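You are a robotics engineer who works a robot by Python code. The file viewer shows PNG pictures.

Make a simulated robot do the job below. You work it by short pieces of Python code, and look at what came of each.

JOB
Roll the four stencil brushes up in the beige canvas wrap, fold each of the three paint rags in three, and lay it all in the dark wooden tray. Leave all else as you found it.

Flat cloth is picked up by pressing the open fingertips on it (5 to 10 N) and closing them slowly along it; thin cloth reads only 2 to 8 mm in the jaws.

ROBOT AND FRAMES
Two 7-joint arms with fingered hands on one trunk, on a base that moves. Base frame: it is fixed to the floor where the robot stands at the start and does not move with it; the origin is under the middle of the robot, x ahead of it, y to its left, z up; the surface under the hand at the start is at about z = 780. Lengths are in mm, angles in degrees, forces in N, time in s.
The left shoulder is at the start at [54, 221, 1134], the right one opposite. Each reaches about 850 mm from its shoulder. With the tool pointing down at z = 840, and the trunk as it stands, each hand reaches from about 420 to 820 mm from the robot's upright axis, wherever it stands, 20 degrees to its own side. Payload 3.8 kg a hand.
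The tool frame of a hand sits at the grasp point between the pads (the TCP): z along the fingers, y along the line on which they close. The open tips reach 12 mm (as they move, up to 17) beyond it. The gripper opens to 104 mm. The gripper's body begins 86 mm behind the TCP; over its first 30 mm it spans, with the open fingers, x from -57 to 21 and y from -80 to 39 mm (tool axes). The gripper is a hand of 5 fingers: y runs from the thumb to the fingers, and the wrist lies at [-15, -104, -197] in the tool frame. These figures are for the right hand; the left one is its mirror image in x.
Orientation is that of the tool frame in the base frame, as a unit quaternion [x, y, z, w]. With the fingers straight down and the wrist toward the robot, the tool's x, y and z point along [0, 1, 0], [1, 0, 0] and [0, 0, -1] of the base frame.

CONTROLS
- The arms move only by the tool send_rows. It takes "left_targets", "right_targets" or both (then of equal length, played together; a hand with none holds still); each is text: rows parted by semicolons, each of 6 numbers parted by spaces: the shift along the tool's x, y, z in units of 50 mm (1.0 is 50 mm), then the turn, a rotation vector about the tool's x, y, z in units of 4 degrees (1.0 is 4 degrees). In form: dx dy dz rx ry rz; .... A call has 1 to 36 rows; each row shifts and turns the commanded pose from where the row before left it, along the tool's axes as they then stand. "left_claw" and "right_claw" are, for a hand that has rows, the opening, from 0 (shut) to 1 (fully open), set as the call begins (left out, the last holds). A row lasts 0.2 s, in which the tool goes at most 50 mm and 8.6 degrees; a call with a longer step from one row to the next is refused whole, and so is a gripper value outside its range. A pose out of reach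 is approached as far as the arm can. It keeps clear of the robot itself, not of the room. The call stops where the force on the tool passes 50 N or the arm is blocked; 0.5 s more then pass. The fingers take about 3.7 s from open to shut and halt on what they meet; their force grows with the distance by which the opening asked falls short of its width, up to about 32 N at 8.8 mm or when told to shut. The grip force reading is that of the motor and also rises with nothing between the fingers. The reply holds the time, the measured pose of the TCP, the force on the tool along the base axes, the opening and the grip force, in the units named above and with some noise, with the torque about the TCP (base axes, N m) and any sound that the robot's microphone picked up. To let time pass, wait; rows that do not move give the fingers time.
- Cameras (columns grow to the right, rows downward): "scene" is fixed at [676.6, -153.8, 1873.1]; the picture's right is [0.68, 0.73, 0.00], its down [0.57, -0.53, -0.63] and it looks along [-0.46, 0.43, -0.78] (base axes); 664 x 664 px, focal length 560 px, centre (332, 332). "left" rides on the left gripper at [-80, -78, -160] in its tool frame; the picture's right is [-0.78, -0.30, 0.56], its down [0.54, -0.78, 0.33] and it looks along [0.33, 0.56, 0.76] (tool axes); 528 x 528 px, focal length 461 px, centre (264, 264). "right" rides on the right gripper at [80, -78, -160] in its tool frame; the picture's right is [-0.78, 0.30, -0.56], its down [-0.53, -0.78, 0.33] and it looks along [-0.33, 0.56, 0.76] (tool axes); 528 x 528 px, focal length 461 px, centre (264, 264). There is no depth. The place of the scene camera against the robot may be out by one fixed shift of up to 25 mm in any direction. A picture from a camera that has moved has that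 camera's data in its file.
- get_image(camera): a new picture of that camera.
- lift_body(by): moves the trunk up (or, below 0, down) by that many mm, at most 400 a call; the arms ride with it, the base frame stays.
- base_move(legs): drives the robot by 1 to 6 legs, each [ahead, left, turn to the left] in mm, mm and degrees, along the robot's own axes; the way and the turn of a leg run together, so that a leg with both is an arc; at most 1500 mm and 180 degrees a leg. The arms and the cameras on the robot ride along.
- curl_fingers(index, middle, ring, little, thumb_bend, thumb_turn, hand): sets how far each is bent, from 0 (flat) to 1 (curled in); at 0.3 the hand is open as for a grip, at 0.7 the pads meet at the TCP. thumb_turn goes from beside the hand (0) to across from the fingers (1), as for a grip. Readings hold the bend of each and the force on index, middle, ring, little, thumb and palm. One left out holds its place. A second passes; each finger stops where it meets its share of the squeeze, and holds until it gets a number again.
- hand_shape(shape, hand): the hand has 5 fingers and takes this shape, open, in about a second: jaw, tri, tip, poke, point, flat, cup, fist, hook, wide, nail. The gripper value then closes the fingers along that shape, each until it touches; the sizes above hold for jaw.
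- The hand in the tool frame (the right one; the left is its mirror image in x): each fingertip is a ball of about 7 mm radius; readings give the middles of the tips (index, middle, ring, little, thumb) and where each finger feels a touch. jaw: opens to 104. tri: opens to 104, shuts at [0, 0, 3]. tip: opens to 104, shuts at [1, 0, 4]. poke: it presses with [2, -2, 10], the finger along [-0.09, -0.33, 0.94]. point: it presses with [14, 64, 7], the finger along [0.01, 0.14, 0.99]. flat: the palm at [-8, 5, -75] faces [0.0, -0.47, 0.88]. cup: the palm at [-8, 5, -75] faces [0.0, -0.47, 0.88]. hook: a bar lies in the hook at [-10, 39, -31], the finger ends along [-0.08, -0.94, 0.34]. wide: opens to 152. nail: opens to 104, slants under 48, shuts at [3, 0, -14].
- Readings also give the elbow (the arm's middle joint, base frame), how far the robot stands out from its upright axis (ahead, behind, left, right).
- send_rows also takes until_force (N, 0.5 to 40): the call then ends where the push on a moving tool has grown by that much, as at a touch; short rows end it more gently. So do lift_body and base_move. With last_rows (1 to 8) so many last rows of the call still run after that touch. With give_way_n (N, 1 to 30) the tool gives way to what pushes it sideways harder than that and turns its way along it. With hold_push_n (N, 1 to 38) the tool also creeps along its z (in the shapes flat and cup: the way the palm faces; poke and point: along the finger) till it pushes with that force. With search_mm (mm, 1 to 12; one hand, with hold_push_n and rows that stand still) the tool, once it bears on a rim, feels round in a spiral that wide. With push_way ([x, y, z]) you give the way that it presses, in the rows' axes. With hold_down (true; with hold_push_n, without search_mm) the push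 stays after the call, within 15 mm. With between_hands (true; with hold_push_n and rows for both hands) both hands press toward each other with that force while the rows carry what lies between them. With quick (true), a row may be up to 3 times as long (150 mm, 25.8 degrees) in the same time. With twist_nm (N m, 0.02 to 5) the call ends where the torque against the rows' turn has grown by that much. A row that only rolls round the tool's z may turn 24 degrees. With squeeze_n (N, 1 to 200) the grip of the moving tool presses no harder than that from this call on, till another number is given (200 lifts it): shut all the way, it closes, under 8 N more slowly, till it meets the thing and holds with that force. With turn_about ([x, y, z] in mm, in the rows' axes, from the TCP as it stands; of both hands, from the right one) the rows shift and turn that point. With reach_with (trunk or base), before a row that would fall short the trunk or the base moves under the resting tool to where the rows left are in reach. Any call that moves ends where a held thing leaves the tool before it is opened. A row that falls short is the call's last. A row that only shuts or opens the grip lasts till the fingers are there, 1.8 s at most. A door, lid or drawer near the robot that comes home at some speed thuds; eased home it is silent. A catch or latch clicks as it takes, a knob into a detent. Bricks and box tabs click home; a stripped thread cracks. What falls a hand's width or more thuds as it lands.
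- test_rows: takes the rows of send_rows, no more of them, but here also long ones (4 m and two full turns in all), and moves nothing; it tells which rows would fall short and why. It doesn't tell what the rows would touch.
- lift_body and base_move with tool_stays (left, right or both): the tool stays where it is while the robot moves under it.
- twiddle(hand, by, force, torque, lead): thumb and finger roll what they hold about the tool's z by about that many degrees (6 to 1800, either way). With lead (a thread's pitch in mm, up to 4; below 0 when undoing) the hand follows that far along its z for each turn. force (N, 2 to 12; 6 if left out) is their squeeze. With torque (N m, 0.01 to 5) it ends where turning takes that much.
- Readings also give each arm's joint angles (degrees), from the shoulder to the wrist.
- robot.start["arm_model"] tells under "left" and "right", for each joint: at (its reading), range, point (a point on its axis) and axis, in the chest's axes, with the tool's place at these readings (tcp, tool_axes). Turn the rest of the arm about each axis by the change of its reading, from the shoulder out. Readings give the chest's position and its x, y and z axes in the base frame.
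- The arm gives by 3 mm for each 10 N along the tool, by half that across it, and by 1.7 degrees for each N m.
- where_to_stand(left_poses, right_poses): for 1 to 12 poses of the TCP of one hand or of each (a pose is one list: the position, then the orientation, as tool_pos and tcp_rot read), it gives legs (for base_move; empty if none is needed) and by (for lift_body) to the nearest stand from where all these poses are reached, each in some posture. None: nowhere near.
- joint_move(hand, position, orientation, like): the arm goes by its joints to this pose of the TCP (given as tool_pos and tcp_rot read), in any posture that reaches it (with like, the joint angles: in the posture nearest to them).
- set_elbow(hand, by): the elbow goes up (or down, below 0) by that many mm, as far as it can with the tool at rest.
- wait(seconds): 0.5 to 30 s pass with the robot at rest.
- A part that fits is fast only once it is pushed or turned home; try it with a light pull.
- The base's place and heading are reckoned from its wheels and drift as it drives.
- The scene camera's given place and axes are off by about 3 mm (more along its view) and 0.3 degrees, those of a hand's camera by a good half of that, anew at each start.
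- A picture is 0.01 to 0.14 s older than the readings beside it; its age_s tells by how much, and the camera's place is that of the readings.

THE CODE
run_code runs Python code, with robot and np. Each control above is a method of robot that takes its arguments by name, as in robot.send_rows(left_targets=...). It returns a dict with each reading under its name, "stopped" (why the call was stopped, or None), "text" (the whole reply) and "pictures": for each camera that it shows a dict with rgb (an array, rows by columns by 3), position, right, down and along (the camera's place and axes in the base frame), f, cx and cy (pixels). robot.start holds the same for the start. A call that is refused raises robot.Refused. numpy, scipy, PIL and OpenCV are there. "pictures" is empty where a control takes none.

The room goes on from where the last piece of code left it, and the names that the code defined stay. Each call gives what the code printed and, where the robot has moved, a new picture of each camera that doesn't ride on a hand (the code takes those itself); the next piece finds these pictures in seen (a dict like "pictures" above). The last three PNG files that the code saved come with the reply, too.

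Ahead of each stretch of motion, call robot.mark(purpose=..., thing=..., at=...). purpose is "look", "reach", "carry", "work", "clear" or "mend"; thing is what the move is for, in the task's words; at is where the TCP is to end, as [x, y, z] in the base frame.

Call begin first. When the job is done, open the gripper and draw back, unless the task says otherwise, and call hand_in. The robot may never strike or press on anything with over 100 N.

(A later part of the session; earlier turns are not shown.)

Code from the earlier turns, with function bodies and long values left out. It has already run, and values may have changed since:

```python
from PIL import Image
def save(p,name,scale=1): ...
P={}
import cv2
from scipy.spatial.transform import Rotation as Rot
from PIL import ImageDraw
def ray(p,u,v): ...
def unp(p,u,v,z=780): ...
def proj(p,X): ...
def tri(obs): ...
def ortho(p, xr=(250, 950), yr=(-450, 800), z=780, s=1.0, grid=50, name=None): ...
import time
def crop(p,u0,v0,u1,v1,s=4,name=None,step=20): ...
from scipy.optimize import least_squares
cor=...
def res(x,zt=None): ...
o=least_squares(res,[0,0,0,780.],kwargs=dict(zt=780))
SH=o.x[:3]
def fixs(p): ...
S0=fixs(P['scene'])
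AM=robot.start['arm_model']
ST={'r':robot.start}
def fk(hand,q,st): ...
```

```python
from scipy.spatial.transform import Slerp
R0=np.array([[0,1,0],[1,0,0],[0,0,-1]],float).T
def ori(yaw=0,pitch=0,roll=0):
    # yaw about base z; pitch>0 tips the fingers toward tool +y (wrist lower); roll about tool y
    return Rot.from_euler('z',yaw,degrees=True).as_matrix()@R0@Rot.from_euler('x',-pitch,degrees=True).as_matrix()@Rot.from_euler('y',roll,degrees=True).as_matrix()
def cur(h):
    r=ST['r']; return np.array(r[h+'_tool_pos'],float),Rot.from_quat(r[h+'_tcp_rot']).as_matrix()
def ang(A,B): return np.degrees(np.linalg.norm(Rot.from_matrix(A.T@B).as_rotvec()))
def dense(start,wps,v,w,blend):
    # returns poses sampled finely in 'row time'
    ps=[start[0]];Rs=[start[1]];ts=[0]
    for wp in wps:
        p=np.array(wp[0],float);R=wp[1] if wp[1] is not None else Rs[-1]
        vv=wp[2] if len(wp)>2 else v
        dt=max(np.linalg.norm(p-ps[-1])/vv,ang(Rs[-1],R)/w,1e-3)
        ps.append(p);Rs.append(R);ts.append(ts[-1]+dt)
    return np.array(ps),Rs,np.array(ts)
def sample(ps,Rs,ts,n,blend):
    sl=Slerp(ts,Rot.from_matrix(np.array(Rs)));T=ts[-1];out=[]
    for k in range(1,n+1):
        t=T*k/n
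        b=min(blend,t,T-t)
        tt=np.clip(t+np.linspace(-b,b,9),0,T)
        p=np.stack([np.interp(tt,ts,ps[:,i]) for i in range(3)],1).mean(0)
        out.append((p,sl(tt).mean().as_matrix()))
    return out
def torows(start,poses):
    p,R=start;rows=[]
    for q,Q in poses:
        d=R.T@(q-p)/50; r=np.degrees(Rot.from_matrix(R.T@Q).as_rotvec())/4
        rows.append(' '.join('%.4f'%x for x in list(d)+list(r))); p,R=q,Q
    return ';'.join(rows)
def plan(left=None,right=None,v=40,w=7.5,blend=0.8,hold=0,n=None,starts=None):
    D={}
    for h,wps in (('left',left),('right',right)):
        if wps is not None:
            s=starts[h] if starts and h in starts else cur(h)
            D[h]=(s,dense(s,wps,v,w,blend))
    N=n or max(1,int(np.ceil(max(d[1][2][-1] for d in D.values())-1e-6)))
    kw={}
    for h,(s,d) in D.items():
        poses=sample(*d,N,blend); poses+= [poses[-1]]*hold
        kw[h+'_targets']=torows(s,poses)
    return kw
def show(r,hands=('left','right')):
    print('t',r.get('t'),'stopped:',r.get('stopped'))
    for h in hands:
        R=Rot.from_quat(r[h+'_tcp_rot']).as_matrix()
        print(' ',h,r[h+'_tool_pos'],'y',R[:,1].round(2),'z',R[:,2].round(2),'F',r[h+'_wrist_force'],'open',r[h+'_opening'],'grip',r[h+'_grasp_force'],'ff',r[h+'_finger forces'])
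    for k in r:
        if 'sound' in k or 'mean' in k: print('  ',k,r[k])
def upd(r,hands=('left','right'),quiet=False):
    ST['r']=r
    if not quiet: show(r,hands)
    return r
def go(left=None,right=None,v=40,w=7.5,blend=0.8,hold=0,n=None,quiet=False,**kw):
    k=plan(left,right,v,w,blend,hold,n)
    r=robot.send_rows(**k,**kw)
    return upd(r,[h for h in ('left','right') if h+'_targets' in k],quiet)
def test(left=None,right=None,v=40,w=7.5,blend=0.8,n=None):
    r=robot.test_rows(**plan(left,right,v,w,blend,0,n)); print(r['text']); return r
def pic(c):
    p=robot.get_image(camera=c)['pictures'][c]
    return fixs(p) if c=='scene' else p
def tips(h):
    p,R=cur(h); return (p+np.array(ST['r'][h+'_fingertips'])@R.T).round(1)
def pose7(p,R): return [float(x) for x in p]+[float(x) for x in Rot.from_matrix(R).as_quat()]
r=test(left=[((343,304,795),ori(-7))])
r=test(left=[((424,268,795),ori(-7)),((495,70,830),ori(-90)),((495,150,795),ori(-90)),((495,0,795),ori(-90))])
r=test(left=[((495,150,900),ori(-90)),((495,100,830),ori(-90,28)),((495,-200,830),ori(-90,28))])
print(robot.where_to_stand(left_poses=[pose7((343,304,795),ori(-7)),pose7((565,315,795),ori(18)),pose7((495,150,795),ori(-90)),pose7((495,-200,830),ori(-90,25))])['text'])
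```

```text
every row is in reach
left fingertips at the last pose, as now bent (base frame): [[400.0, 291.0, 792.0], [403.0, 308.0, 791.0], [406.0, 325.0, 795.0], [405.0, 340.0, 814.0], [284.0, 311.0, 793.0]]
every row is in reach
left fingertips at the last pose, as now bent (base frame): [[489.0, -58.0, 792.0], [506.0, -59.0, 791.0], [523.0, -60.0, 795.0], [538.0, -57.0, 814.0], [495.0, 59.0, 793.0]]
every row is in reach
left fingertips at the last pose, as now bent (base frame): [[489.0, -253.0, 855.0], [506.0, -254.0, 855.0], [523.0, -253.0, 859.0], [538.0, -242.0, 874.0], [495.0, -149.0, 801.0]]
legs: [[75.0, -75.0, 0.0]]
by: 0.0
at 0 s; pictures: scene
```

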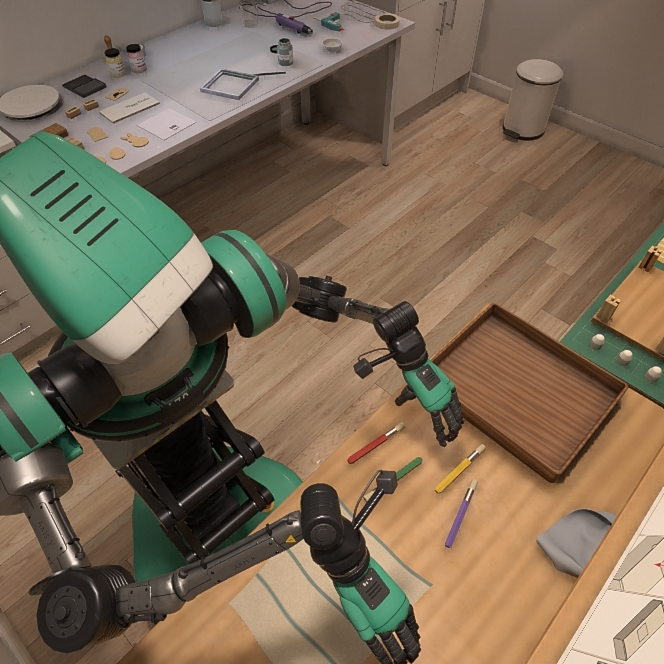

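```python
t0=time.time()
robot.mark(purpose='reach',thing='green stencil brush',at=[424,270,797])
r=go(left=[((420,280,860),ori(-7)),((424,270,835),ori(-7))],right=[((540,-170,1000),ori(0))],v=25,left_claw=0.36,hold=3)
print(r['text']); print(time.time()-t0)
L=pic('left');Rr=pic('right')
save(L,'l.png',2);save(Rr,'r.png',2); ortho(Rr,xr=(300,1050),yr=(-750,200),s=1.2,name='o.png')
```

```text
t 2.4 stopped: None
  left [423.9, 270.4, 835.2] y [ 0.99 -0.12 -0.  ] z [ 0.  0. -1.] F [0.1, 0.0, 0.2] open 38.3 grip 0.1 ff [0.1, 0.0, 0.1, 0.0, 0.0, 0.0]
  right [539.9, -170.2, 1000.3] y [ 1. -0.  0.] z [ 0. -0. -1.] F [0.0, 0.1, -0.1] open 103.7 grip 0.0 ff [0.0, 0.0, 0.0, 0.0, 0.0, 0.0]
   left_mean force [0.31, -0.19, 0.02]
   right_mean force [-0.1, 0.03, -0.03]
t: 2.4
left_tool_pos: [423.9, 270.4, 835.2]
left_tcp_rot: [0.748, 0.663, 0.001, -0.001]
left_wrist_force: [0.1, 0.0, 0.2]
left_mean force: [0.31, -0.19, 0.02]
left_torque: [0.01, 0.02, 0.0]
left_opening: 38.3
left_grasp_force: 0.1
left_shape: jaw
left_bend: [0.55, 0.56, 0.56, 0.55, 0.55, 1.0]
left_finger forces: [0.1, 0.0, 0.1, 0.0, 0.0, 0.0]
left_fingertips: [[-6.7, 26.7, 4.4], [11.7, 25.3, 3.4], [26.2, 25.7, -0.3], [41.8, 28.6, -12.2], [0.1, -27.1, 2.8]]
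left_joint angles: [-2.5, 37.1, 6.6, 134.5, 33.1, -81.6, 15.0]
left_elbow: [37.9, 400.0, 901.8]
right_tool_pos: [539.9, -170.2, 1000.3]
right_tcp_rot: [0.708, 0.706, -0.001, 0.002]
right_wrist_force: [0.0, 0.1, -0.1]
right_mean force: [-0.1, 0.03, -0.03]
right_torque: [-0.01, 0.0, 0.0]
right_opening: 103.7
right_grasp_force: 0.0
right_shape: jaw
right_bend: [0.3, 0.3, 0.3, 0.3, 0.3, 0.97]
right_finger forces: [0.0, 0.0, 0.0, 0.0, 0.0, 0.0]
right_fingertips: [[5.8, 57.5, 2.6], [-11.3, 59.5, 3.8], [-27.8, 59.7, -0.1], [-43.3, 57.1, -18.8], [0.1, -59.0, 1.5]]
right_joint angles: [76.0, 49.4, -52.7, 114.2, 52.7, -92.0, 51.7]
right_elbow: [253.1, -427.1, 1070.1]
left joints allow a turn about the tool's z of: [210.0, -90.0]
right joints allow a turn about the tool's z of: [140.0, -190.0]
trunk travel left (down, up): [-213.0, 243.0]
robot x, y, heading: [-1.3, 0.9, 0.1]
stands out: [620.0, 320.0, 480.0, 500.0]
chest position: [15.2, 0.3, 1140.1]
chest axes: [[0.9879, 0.0, -0.1552], [0.0, 1.0, -0.0002], [0.1552, 0.0002, 0.9879]]
2.6008493900299072
at 2 s; pictures: scene, l.png, r.png, o.png
```

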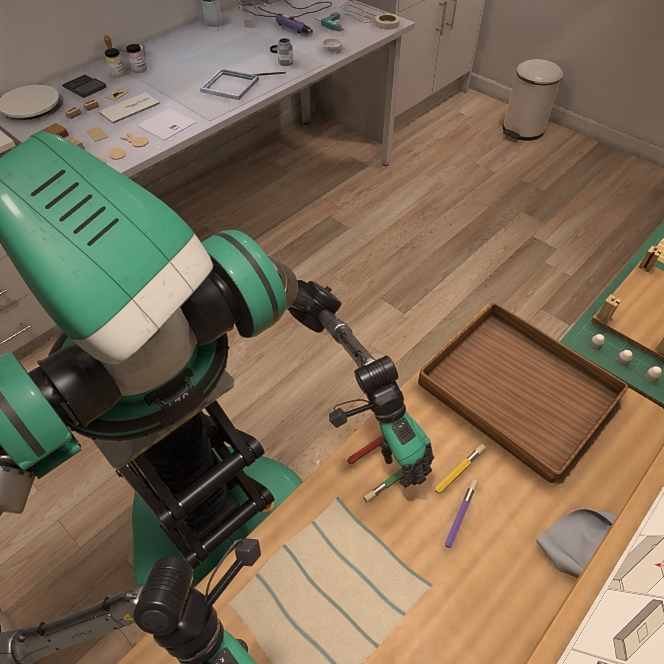

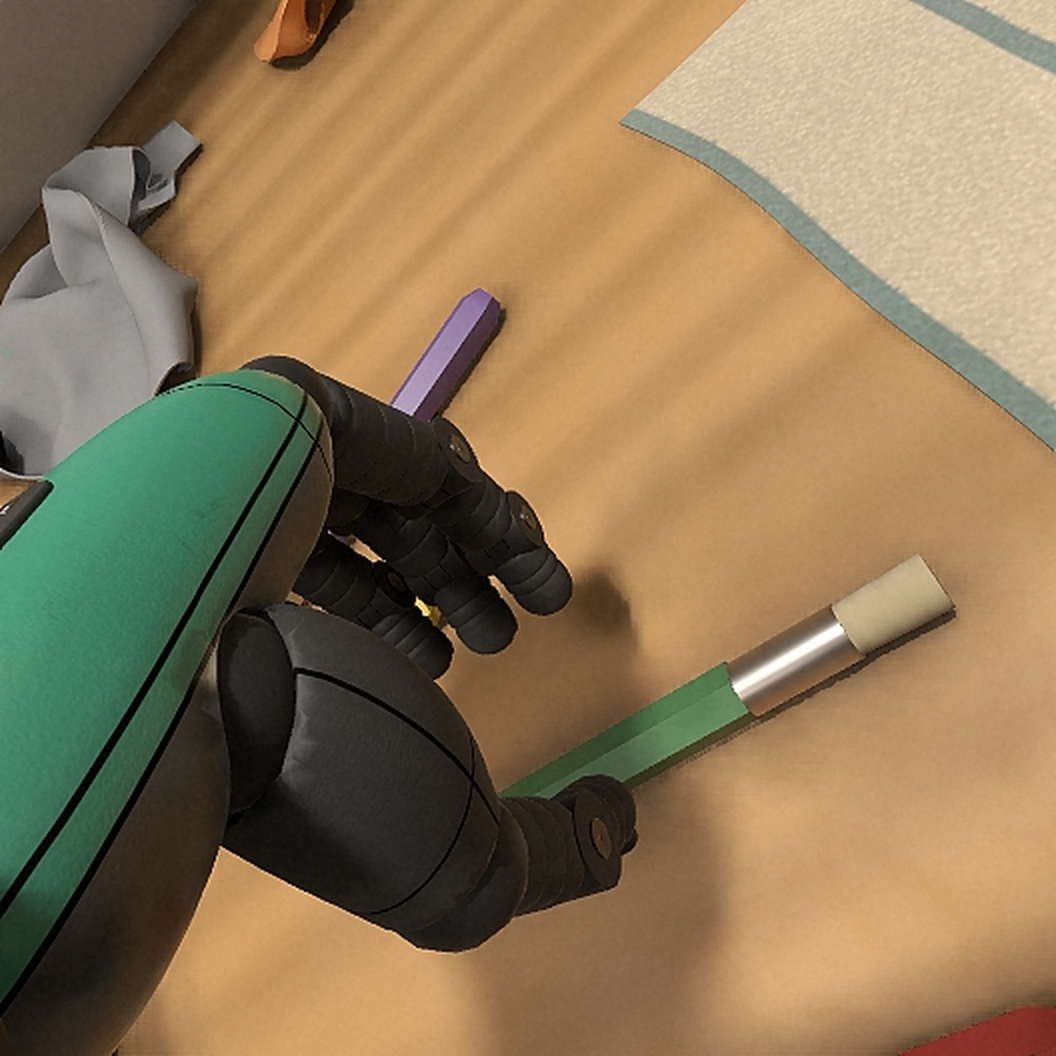

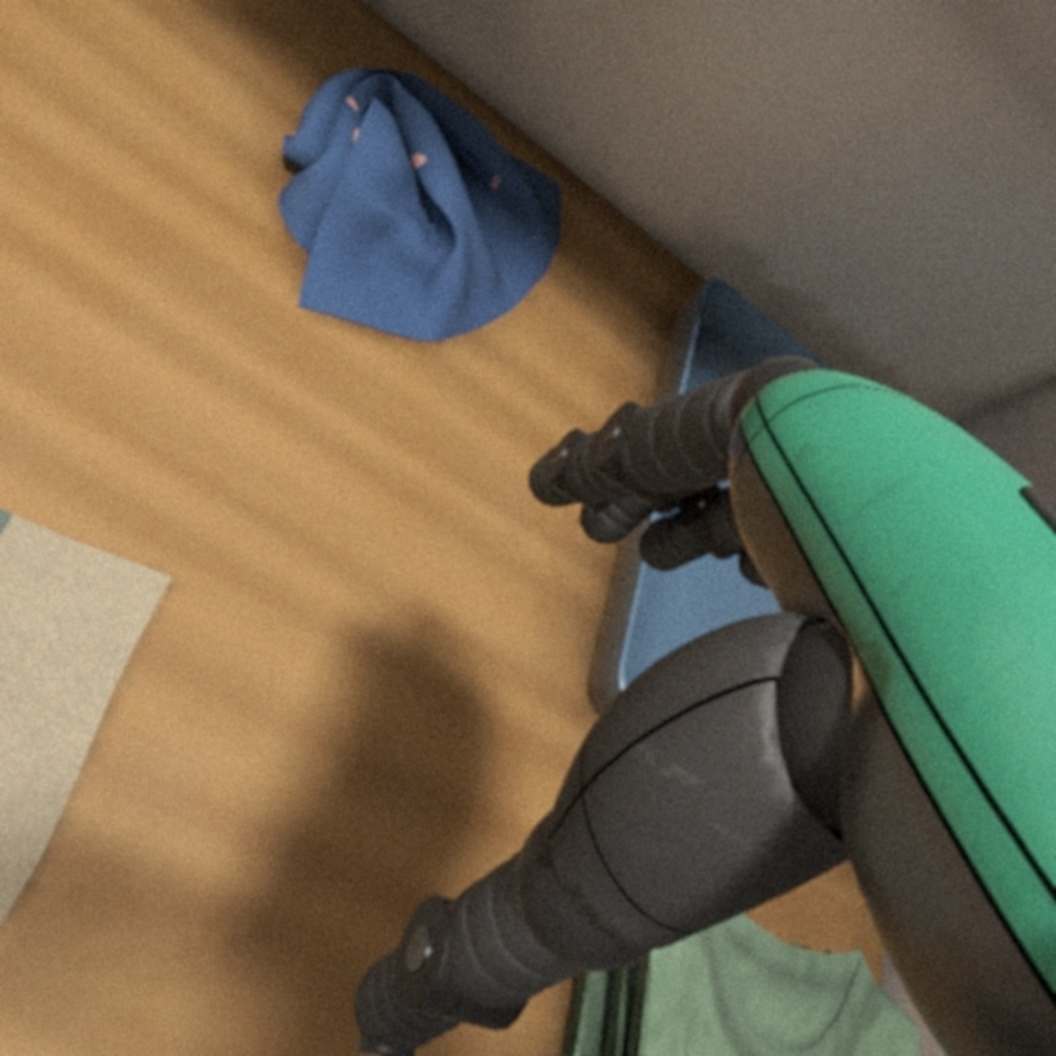

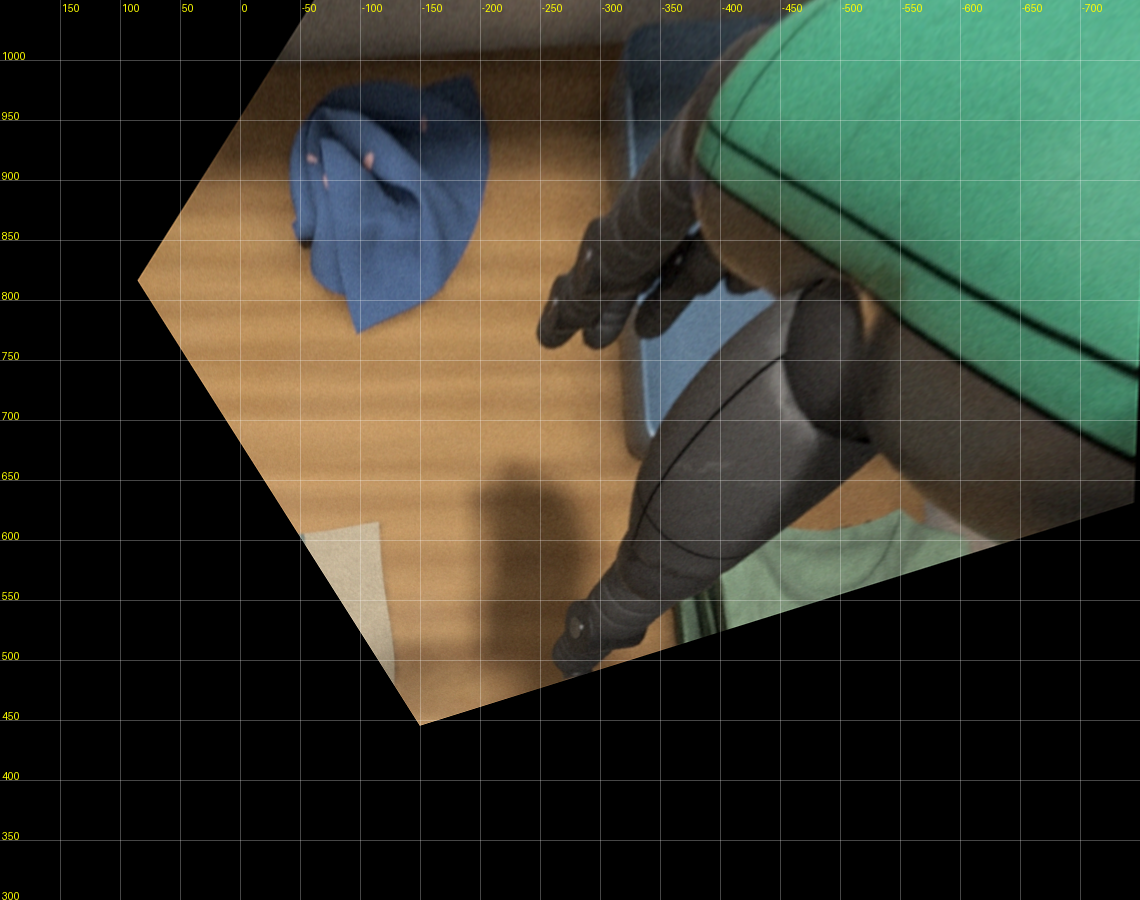

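```python
R1=Rr; L1=L
print(unp(L,741/2,688/2,787).round(1),unp(L,936/2,583/2,787).round(1),unp(L,620/2,123/2,782).round(1))
print(tri([(L,620/2,123/2),(P['left'],466.5,38.5)]))
print(tri([(Rr,300/2,306/2),(P['right'],556/2,590/2)]))
robot.mark(purpose='reach',thing='green stencil brush',at=[424,270,791])
r=go(left=[((424,270,800),ori(-7))],v=20,quiet=True)
r=go(left=[((424,270,786),ori(-7))],v=2.5,until_force=2)
print(tips('left'))
```

```text
[420.8 244.8 787. ] [414.1 195.4 787. ] [611.5 174.2 782. ]
(array([616.36056522, 173.3503523 , 778.79162669]), [array([-0., -1.]), array([-0.2,  0.8])])
(array([772.42256942, -97.55775871, 781.87072558]), [array([ 0.5, -0.5]), array([-0.5,  0.5])])
t 4.7 stopped: stopped in row 4 (left hand): the force on the tool changed by as much as was asked; the commanded pose now lies on the row's line, as far along as the tool got
  left [423.8, 269.6, 794.4] y [ 0.99 -0.12  0.  ] z [ 0. -0. -1.] F [-0.2, 0.3, 1.2] open 38.5 grip 0.1 ff [0.8, 0.2, 0.0, 0.1, 0.2, 0.0]
[[449.5 259.7 790.1]
 [450.3 278.1 791.1]
 [452.5 292.5 794.7]
 [457.2 307.7 806.6]
 [396.9 273.  791.5]]
at 5 s; pictures: scene
```

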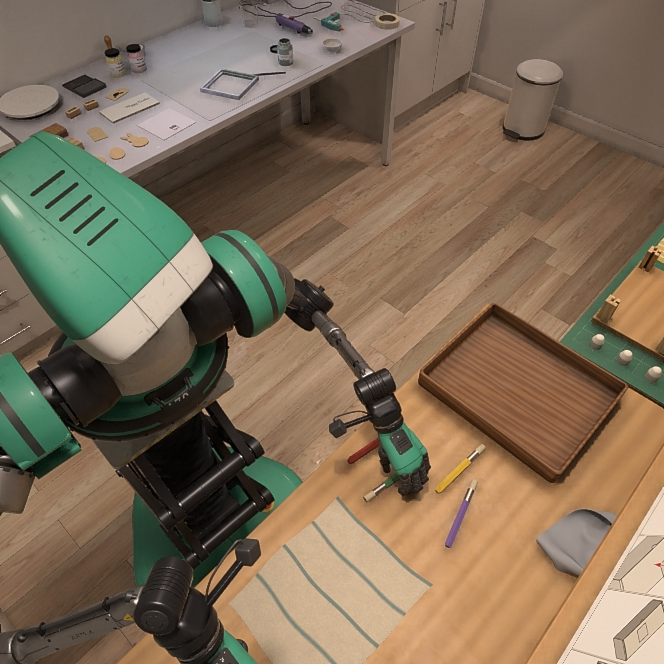

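```python
p,R=cur('left')
r=go(left=[((p[0],p[1],794.0),R)],hold=5,left_claw=0.0,squeeze_n=10)
print(ST['r']['left_fingertips'])
if r['left_opening']>8:
    robot.mark(purpose='carry',thing='green stencil brush',at=[493,78,797])
    r=go(left=[((p[0],p[1],830),R,15),((493,80,850),ori(-90)),((493,78,825),ori(-90),15)],right=[((570,-270,1000),ori(80))],v=30)
    print(ST['r']['left_fingertips'])
L=pic('left');Rr=pic('right')
save(L,'l.png',2);save(Rr,'r.png',2)
```

```text
t 7.5 stopped: None
  left [423.6, 269.4, 795.1] y [ 0.99 -0.12  0.  ] z [ 0. -0. -1.] F [-0.3, 0.2, 3.3] open 9.9 grip 9.8 ff [4.1, 2.8, 1.9, 0.1, 9.1, 0.1]
   left_mean force [-0.28, 0.07, 3.17]
   right_mean force [-0.02, 0.01, 0.05]
[[-4.8, 10.5, 3.4], [10.8, 9.0, 4.4], [26.4, 6.2, 1.0], [43.5, 5.6, -11.7], [-0.2, -16.4, 3.0]]
t 8.6 stopped: stopped in row 4 (left hand): the held thing left the tool; the commanded pose is now the measured one
  left [427.7, 259.4, 828.6] y [ 0.98 -0.2   0.  ] z [ 0. -0. -1.] F [0.5, 0.1, 0.2] open 0.0 grip 2.4 ff [0.1, 0.0, 0.0, 0.1, 0.1, 0.0]
  right [545.5, -189.9, 1000.5] y [ 0.97  0.26 -0.  ] z [-0. -0. -1.] F [0.3, 0.0, 0.0] open 103.7 grip 0.1 ff [0.0, 0.0, 0.1, 0.0, 0.1, 0.0]
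[[-6.2, 5.3, 4.0], [11.0, 3.9, 4.8], [27.3, 4.0, 0.1], [43.5, 5.6, -11.7], [0.3, -9.3, 2.9]]
at 9 s; pictures: scene, l.png, r.png
```

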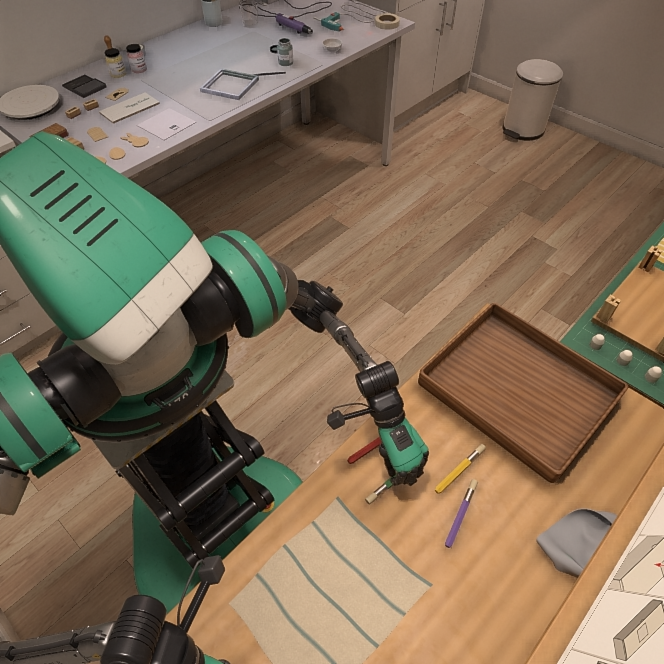

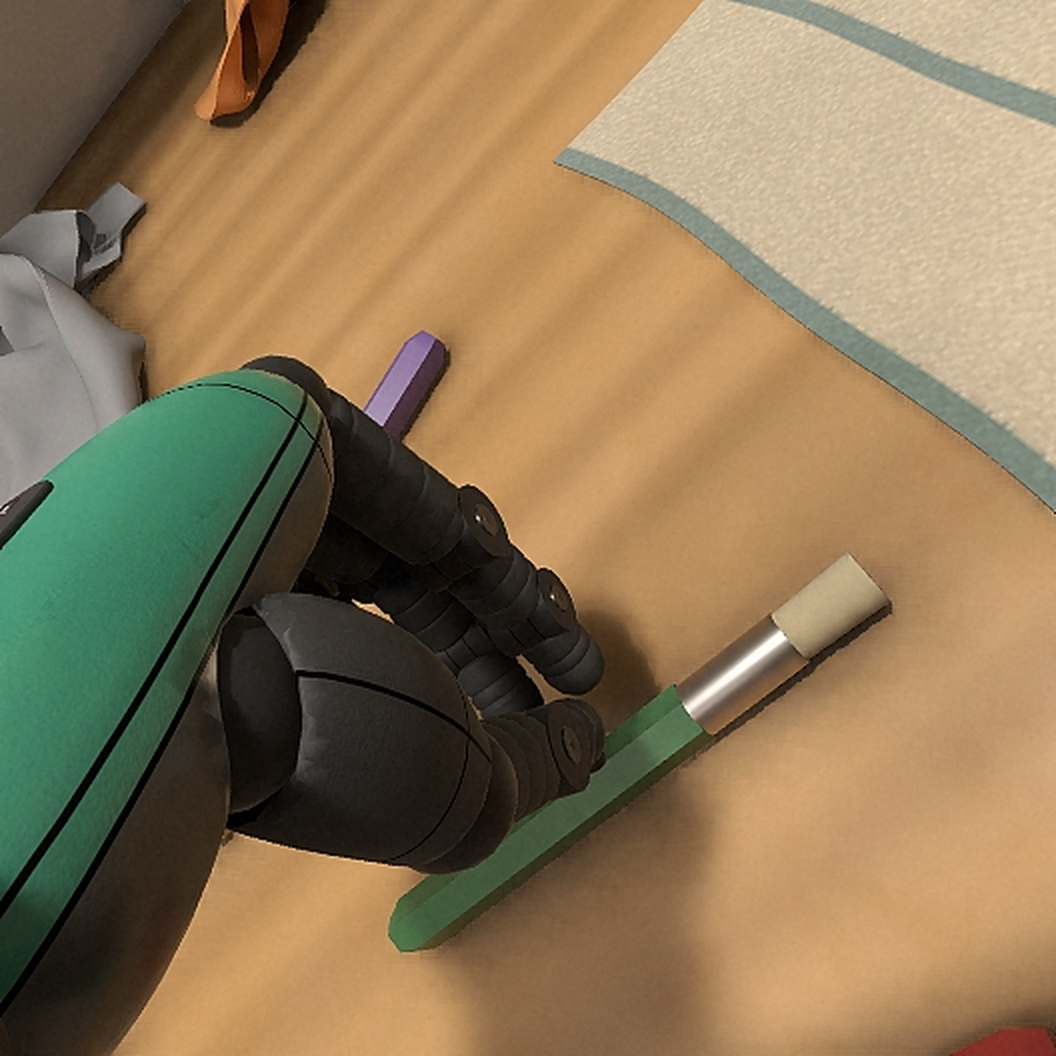

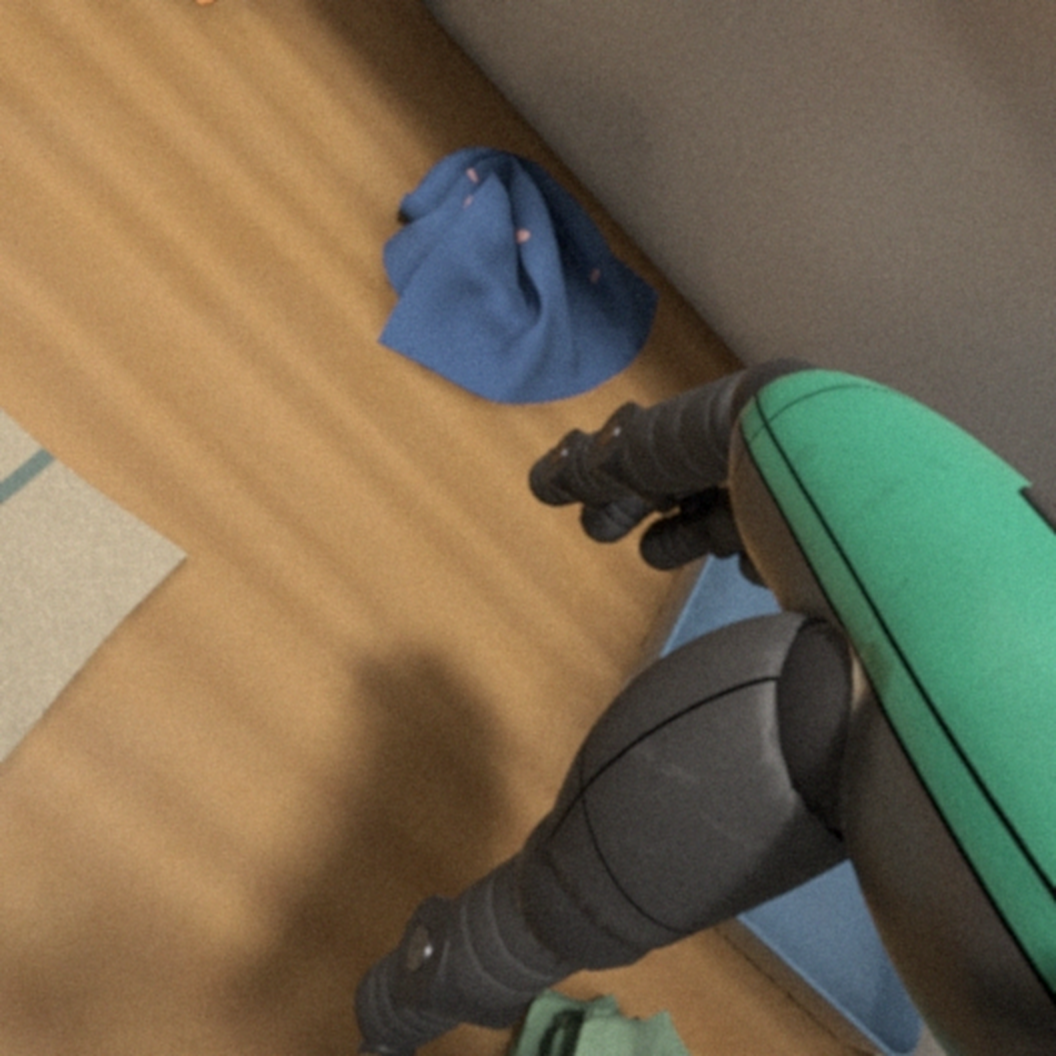

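```python
print(unp(L,695/2,710/2,787).round(1),unp(L,870/2,580/2,787).round(1),unp(L,395/2,932/2,787).round(1))
robot.mark(purpose='mend',thing='green stencil brush',at=[421,270,800])
r=upd(robot.hand_shape(shape='nail',hand='left'),['left']); print(r['left_fingertips'])
r=go(left=[((421,270,818),ori(-7))],right=[((570,-270,1000),ori(80))],v=30,left_claw=0.27,hold=4)
print(r['left_fingertips']); print(tips('left'))
L=pic('left');Rr=pic('right')
save(L,'l.png',2);save(Rr,'r.png',2)
```

```text
[423.  244.7 787. ] [419.7 195.1 787. ] [429.9 345.9 787. ]
t 9.5 stopped: None
  left [427.8, 259.5, 828.4] y [ 0.98 -0.2   0.  ] z [ 0. -0. -1.] F [0.1, -0.1, -0.1] open 94.6 grip 0.0 ff [0.1, 0.1, 0.1, 0.0, 0.1, 0.0]
[[-0.5, 56.0, 2.8], [8.8, -5.9, -44.3], [24.2, -7.8, -52.7], [35.3, -10.3, -57.5], [-1.0, -54.5, 3.0]]
t 12.6 stopped: None
  left [421.2, 269.8, 817.6] y [ 0.99 -0.12 -0.  ] z [-0.  0. -1.] F [-0.1, 0.0, 0.3] open 28.2 grip 0.0 ff [0.0, 0.0, 0.0, 0.0, 0.1, 0.0]
  right [570.5, -269.5, 1000.1] y [0.17 0.98 0.  ] z [ 0.  0. -1.] F [0.0, 0.2, -0.2] open 103.7 grip 0.0 ff [0.0, 0.1, 0.1, 0.1, 0.0, 0.1]
   left_mean force [0.08, 0.14, 0.08]
   right_mean force [-0.14, 0.06, -0.16]
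[[-2.0, 21.1, -13.9], [8.6, -4.5, -48.0], [24.7, -7.7, -55.5], [36.6, -8.3, -60.4], [-1.8, -22.7, -14.8]]
[[441.9 265.3 831.4]
 [417.9 278.9 865.6]
 [416.7 295.2 873.1]
 [417.5 307.1 878. ]
 [398.5 270.7 832.5]]
at 13 s; pictures: scene, l.png, r.png
```

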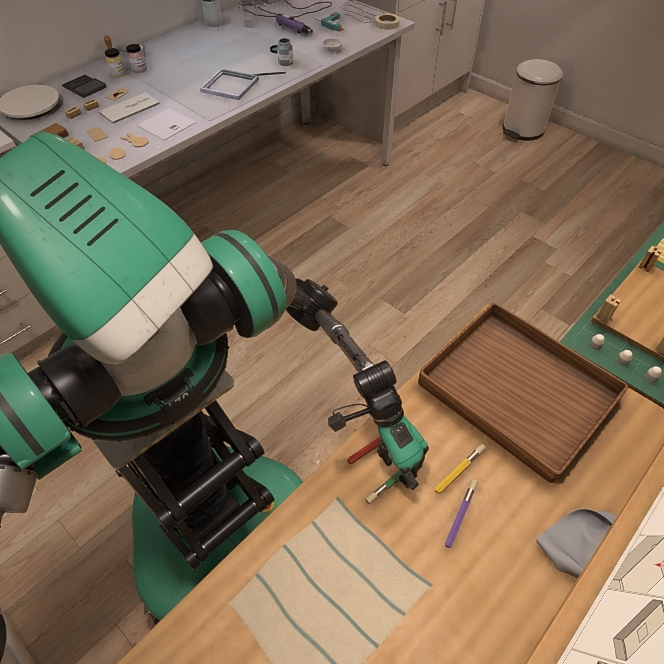

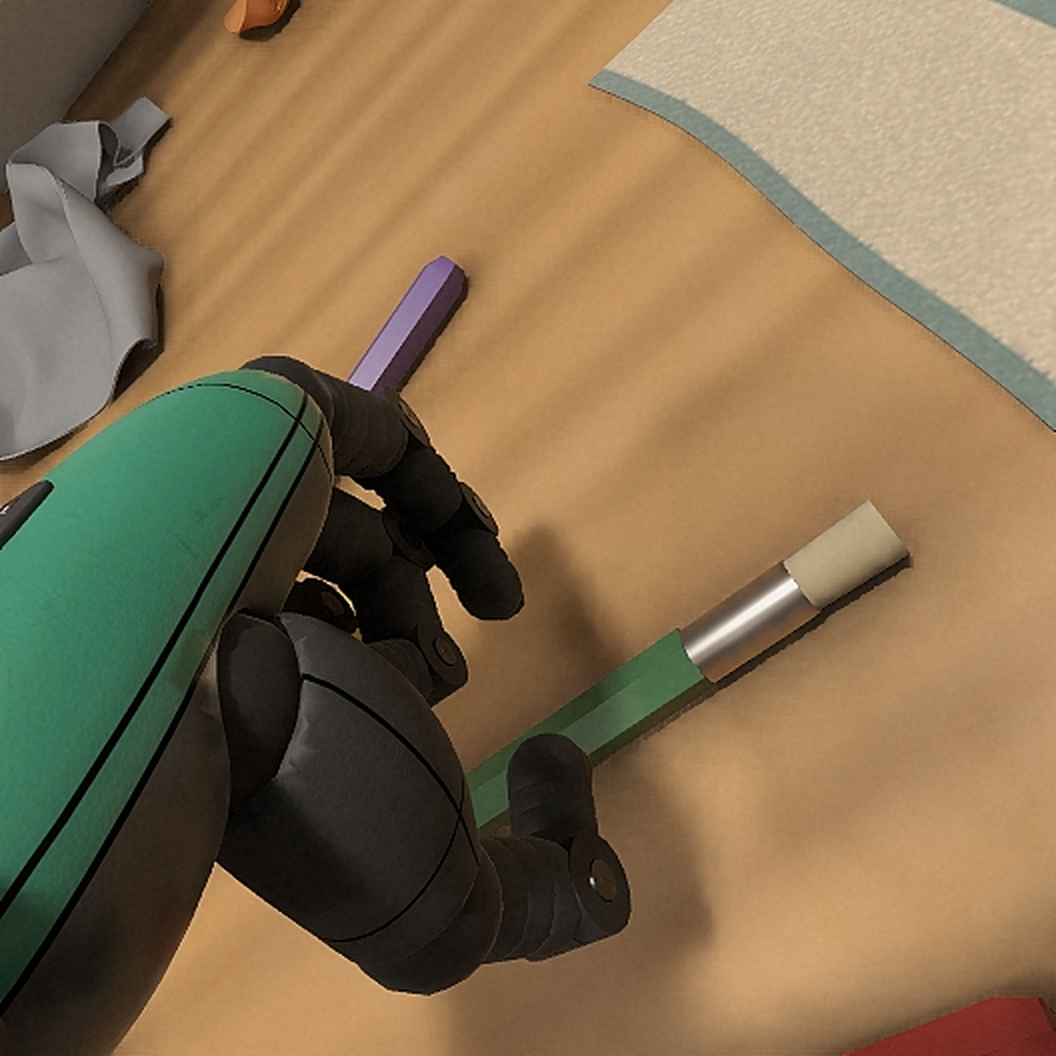

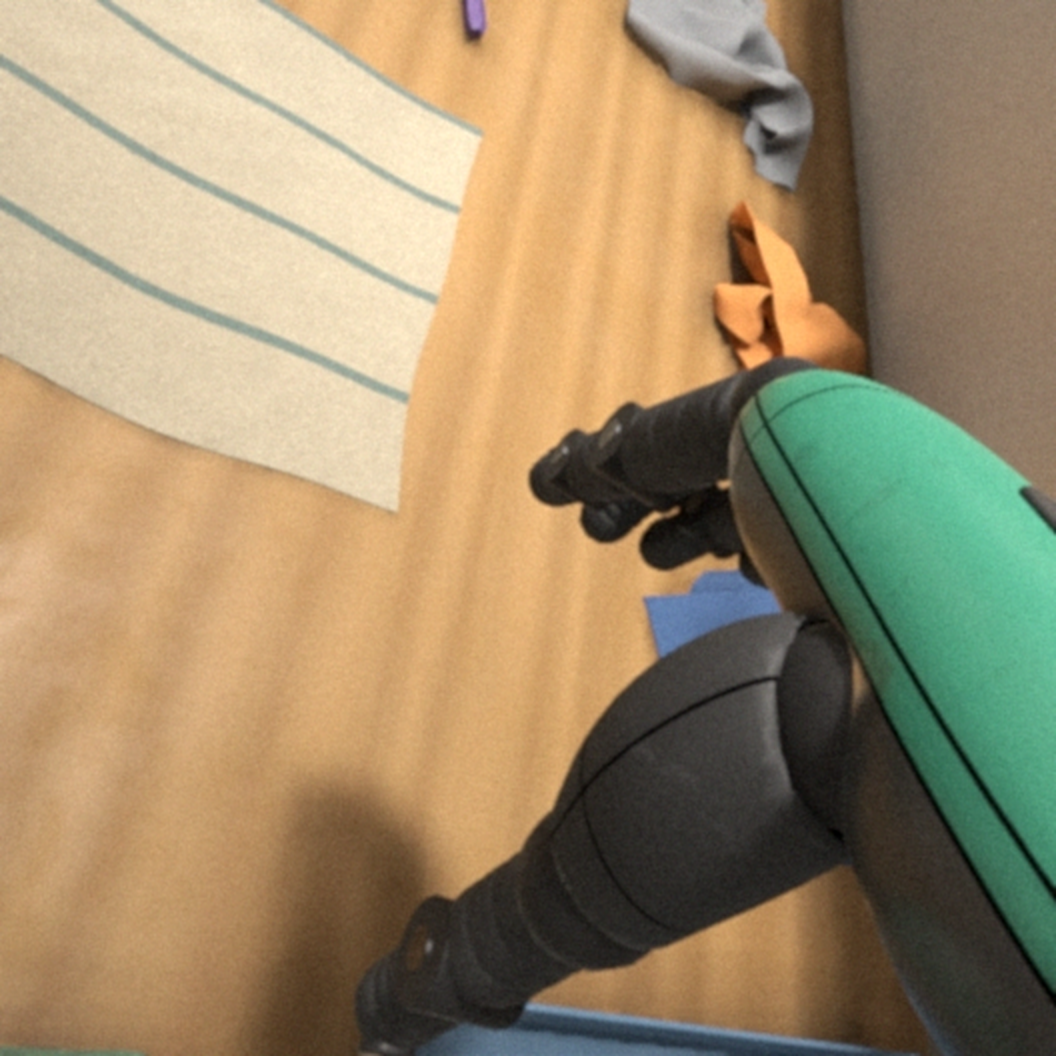

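```python
def nailpick(x,y,yaw,name,z0=781):
    R=ori(yaw)
    go(left=[((x,y,z0),R)],v=15,quiet=True)
    r=go(left=[((x,y,768),R)],v=2.5,until_force=2.5)
    print(tips('left')[[0,4]])
    r=robot.send_rows(left_targets=';'.join(['0 0 0 0 0 0']*3),left_claw=0,squeeze_n=6,hold_push_n=3); upd(r,['left'])
    print(r['left_fingertips'])
    return r
robot.mark(purpose='reach',thing='green stencil brush',at=[425,272,776])
r=nailpick(425.5,272,-4,'green')
p,R=cur('left')
robot.mark(purpose='carry',thing='green stencil brush',at=[493,80,779])
r=go(left=[((p[0],p[1],p[2]+32),R)],v=8)
print(r['left_fingertips'])
L=pic('left');save(L,'l.png',2)
```

```text
t 15.2 stopped: stopped in row 5 (left hand): the force on the tool changed by as much as was asked; the commanded pose now lies on the row's line, as far along as the tool got
  left [425.8, 271.9, 775.5] y [ 1.   -0.07 -0.  ] z [-0.    0.01 -1.  ] F [0.3, 0.3, 1.5] open 28.4 grip 0.1 ff [1.2, 0.1, 0.0, 0.0, 0.0, 0.1]
[[446.7 268.4 789.3]
 [403.1 271.6 790.4]]
t 17.1 stopped: None
  left [425.5, 272.4, 775.0] y [ 1.   -0.07 -0.  ] z [ 0.    0.01 -1.  ] F [-0.5, 0.5, 3.6] open 10.9 grip 6.4 ff [6.3, 0.1, 0.0, 0.0, 5.8, 0.1]
   left_mean force [-0.04, 0.17, 1.74]
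   right_mean force [-0.07, 0.24, -0.02]
[[-4.5, 11.7, -13.8], [9.9, -4.0, -55.5], [24.9, -6.4, -61.9], [35.9, -7.8, -67.8], [-3.3, -13.7, -14.9]]
t 18.5 stopped: None
  left [425.7, 272.1, 805.5] y [ 1.   -0.07 -0.  ] z [-0.  0. -1.] F [0.2, -0.4, -0.1] open 10.2 grip 6.3 ff [4.6, 0.0, 0.0, 0.0, 4.6, 0.0]
[[-4.5, 11.7, -13.8], [9.5, -3.0, -58.1], [25.5, -6.0, -65.5], [36.1, -5.7, -70.0], [-3.3, -13.7, -14.9]]
at 18 s; pictures: scene, l.png
```

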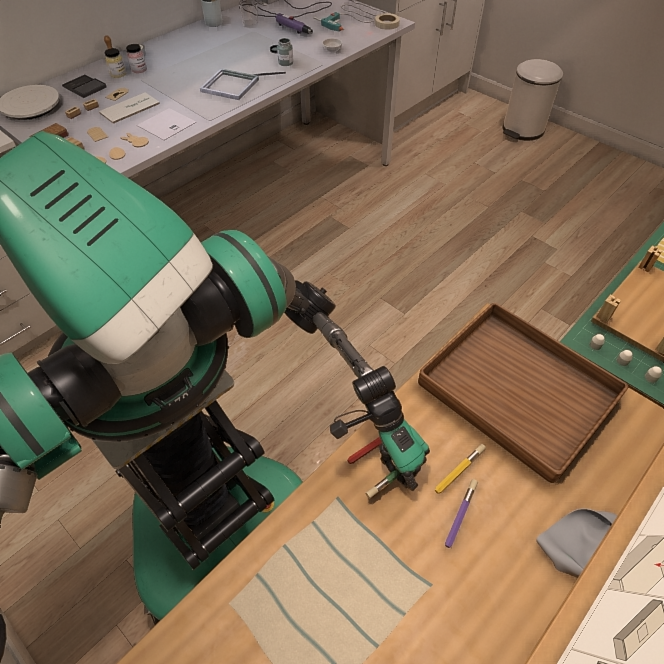

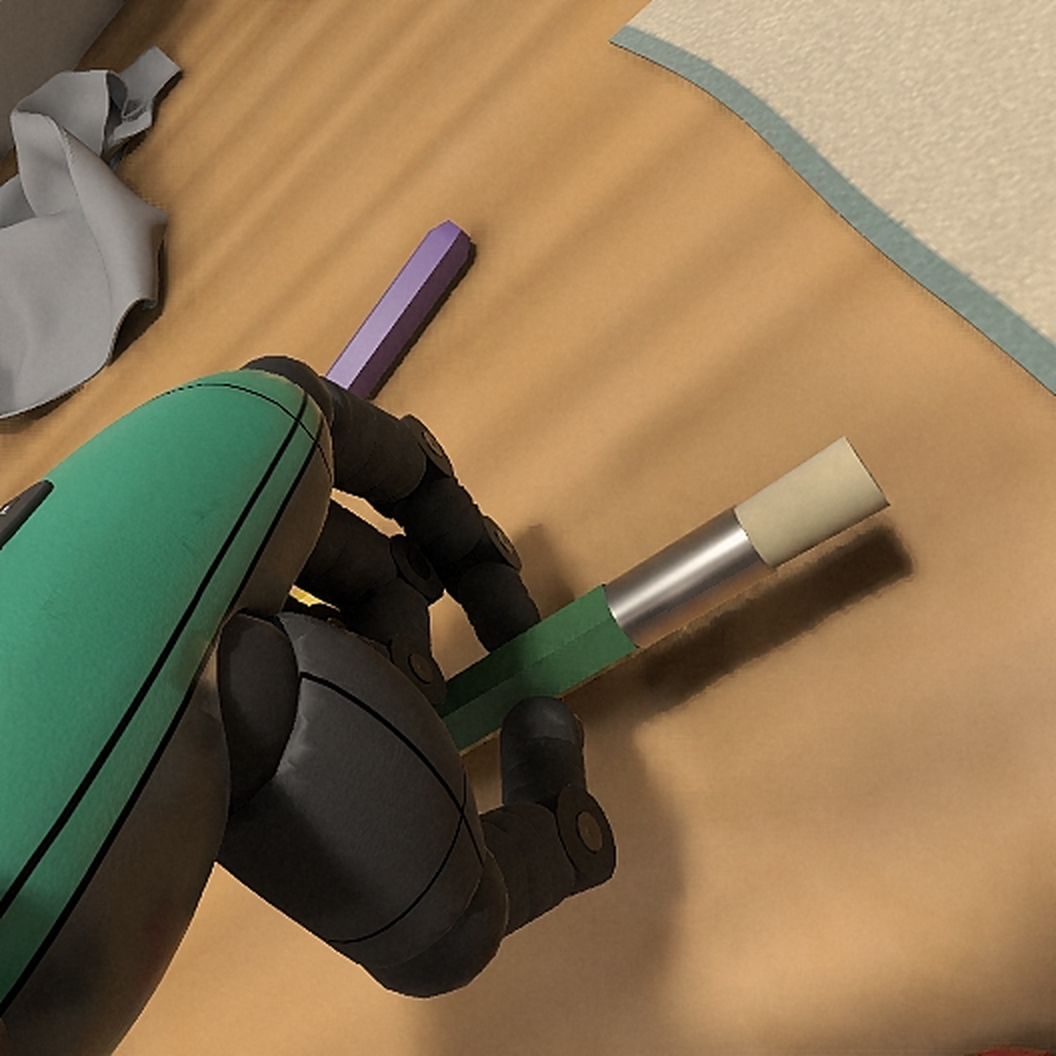

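```python
S=pic('scene'); 
r=go(left=[((450,220,825),ori(-30)),((497,82,815),ori(-91)),((497,80,786),ori(-91),12)],v=25)
r=go(left=[((497,80,770),ori(-91))],v=2.5,until_force=1.5)
print(tips('left')[[0,4]])
L=pic('left');Rr=pic('right');S=pic('scene')
save(L,'l.png',1.5); ortho(S,xr=(300,700),yr=(-200,300),s=2,name='o.png')
```

```text
t 21.9 stopped: None
  left [496.7, 80.1, 786.4] y [-0.02 -1.    0.  ] z [ 0. -0. -1.] F [-0.1, -0.3, 0.0] open 10.2 grip 5.8 ff [4.6, 0.0, 0.0, 0.0, 4.6, 0.0]
t 23.6 stopped: stopped in row 6 (left hand): the force on the tool changed by as much as was asked; the commanded pose now lies on the row's line, as far along as the tool got
  left [497.2, 79.9, 777.9] y [-0.02 -1.    0.  ] z [-0. -0. -1.] F [0.0, -0.1, 0.6] open 9.9 grip 6.1 ff [5.9, 0.0, 0.1, 0.1, 6.0, 0.1]
[[493.6  68.3 791.8]
 [494.2  93.7 792.8]]
at 24 s; pictures: scene, l.png, o.png
```

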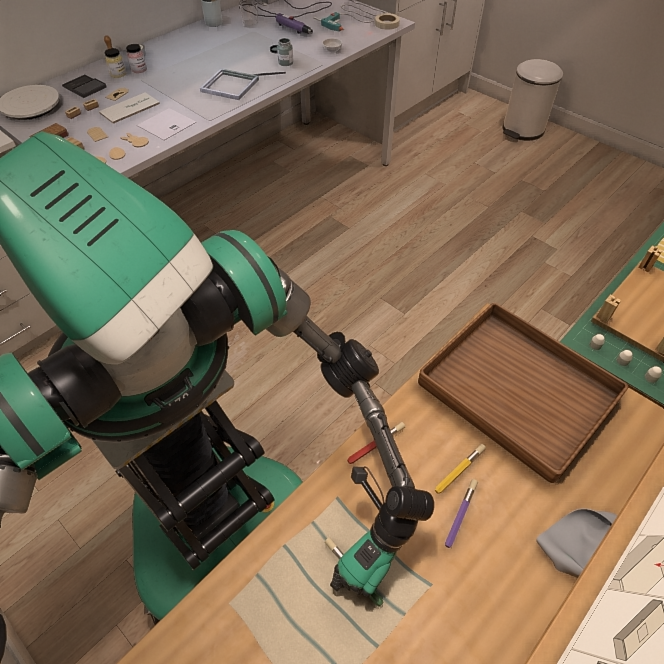

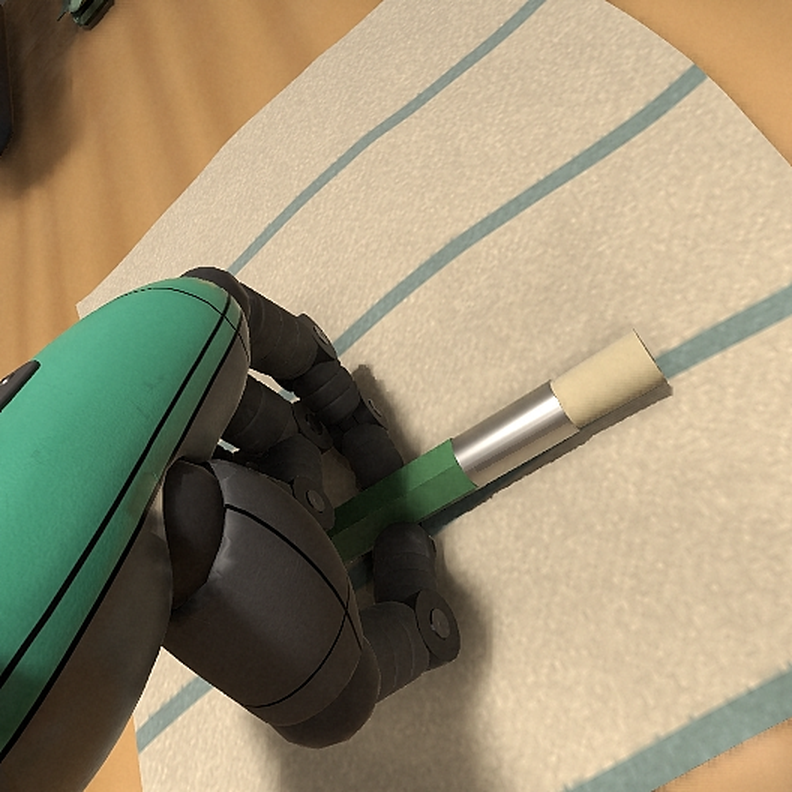

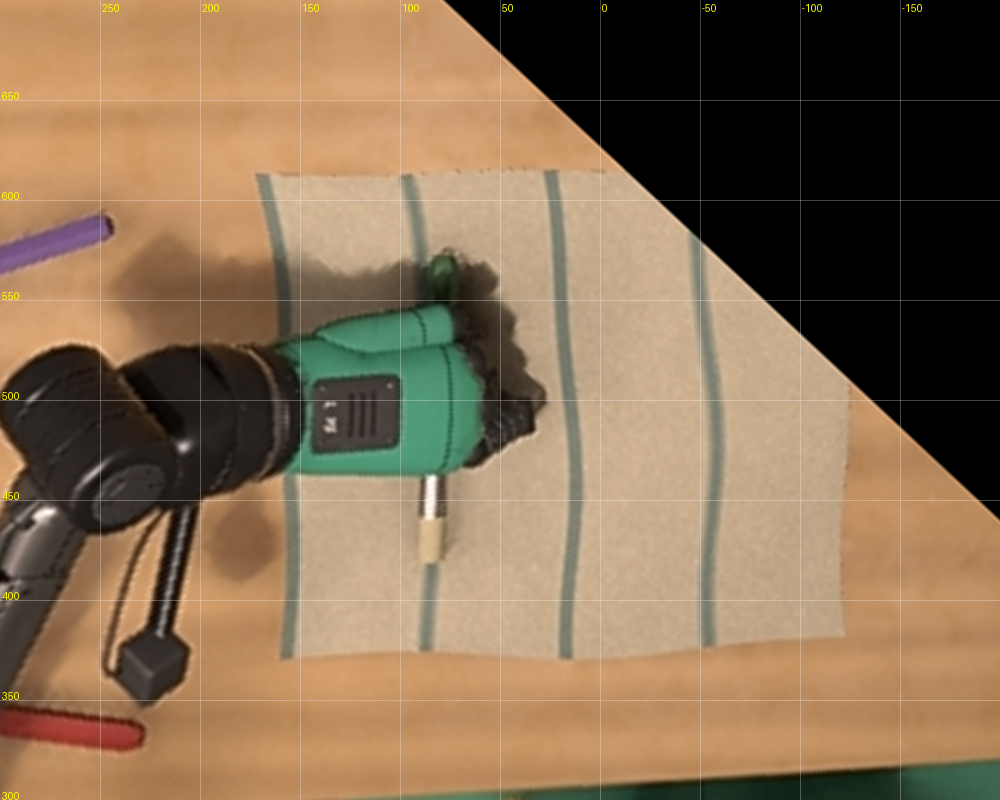

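```python
p,R=cur('left')
robot.mark(purpose='clear',thing='green stencil brush',at=[497,82,815])
r=go(left=[((p[0],p[1],p[2]+1),ori(-89))],n=2,hold=1,left_claw=0.27,quiet=True)
robot.mark(purpose='reach',thing='red stencil brush',at=[344,306,776])
r=go(left=[((p[0],p[1],815),ori(-89),15),((344,306,820),ori(-7)),((344,306,805),ori(-7),15)],v=35)
L=pic('left');S=pic('scene')
save(L,'l.png',2); ortho(S,xr=(300,700),yr=(-200,300),s=2,name='o.png')
```

```text
t 28.3 stopped: None
  left [343.3, 306.3, 803.3] y [ 0.99 -0.13  0.01] z [ 0.01 -0.   -1.  ] F [0.1, -0.5, 0.3] open 29.0 grip 0.0 ff [0.0, 0.1, 0.1, 0.0, 0.0, 0.0]
at 28 s; pictures: scene, l.png, o.png
```

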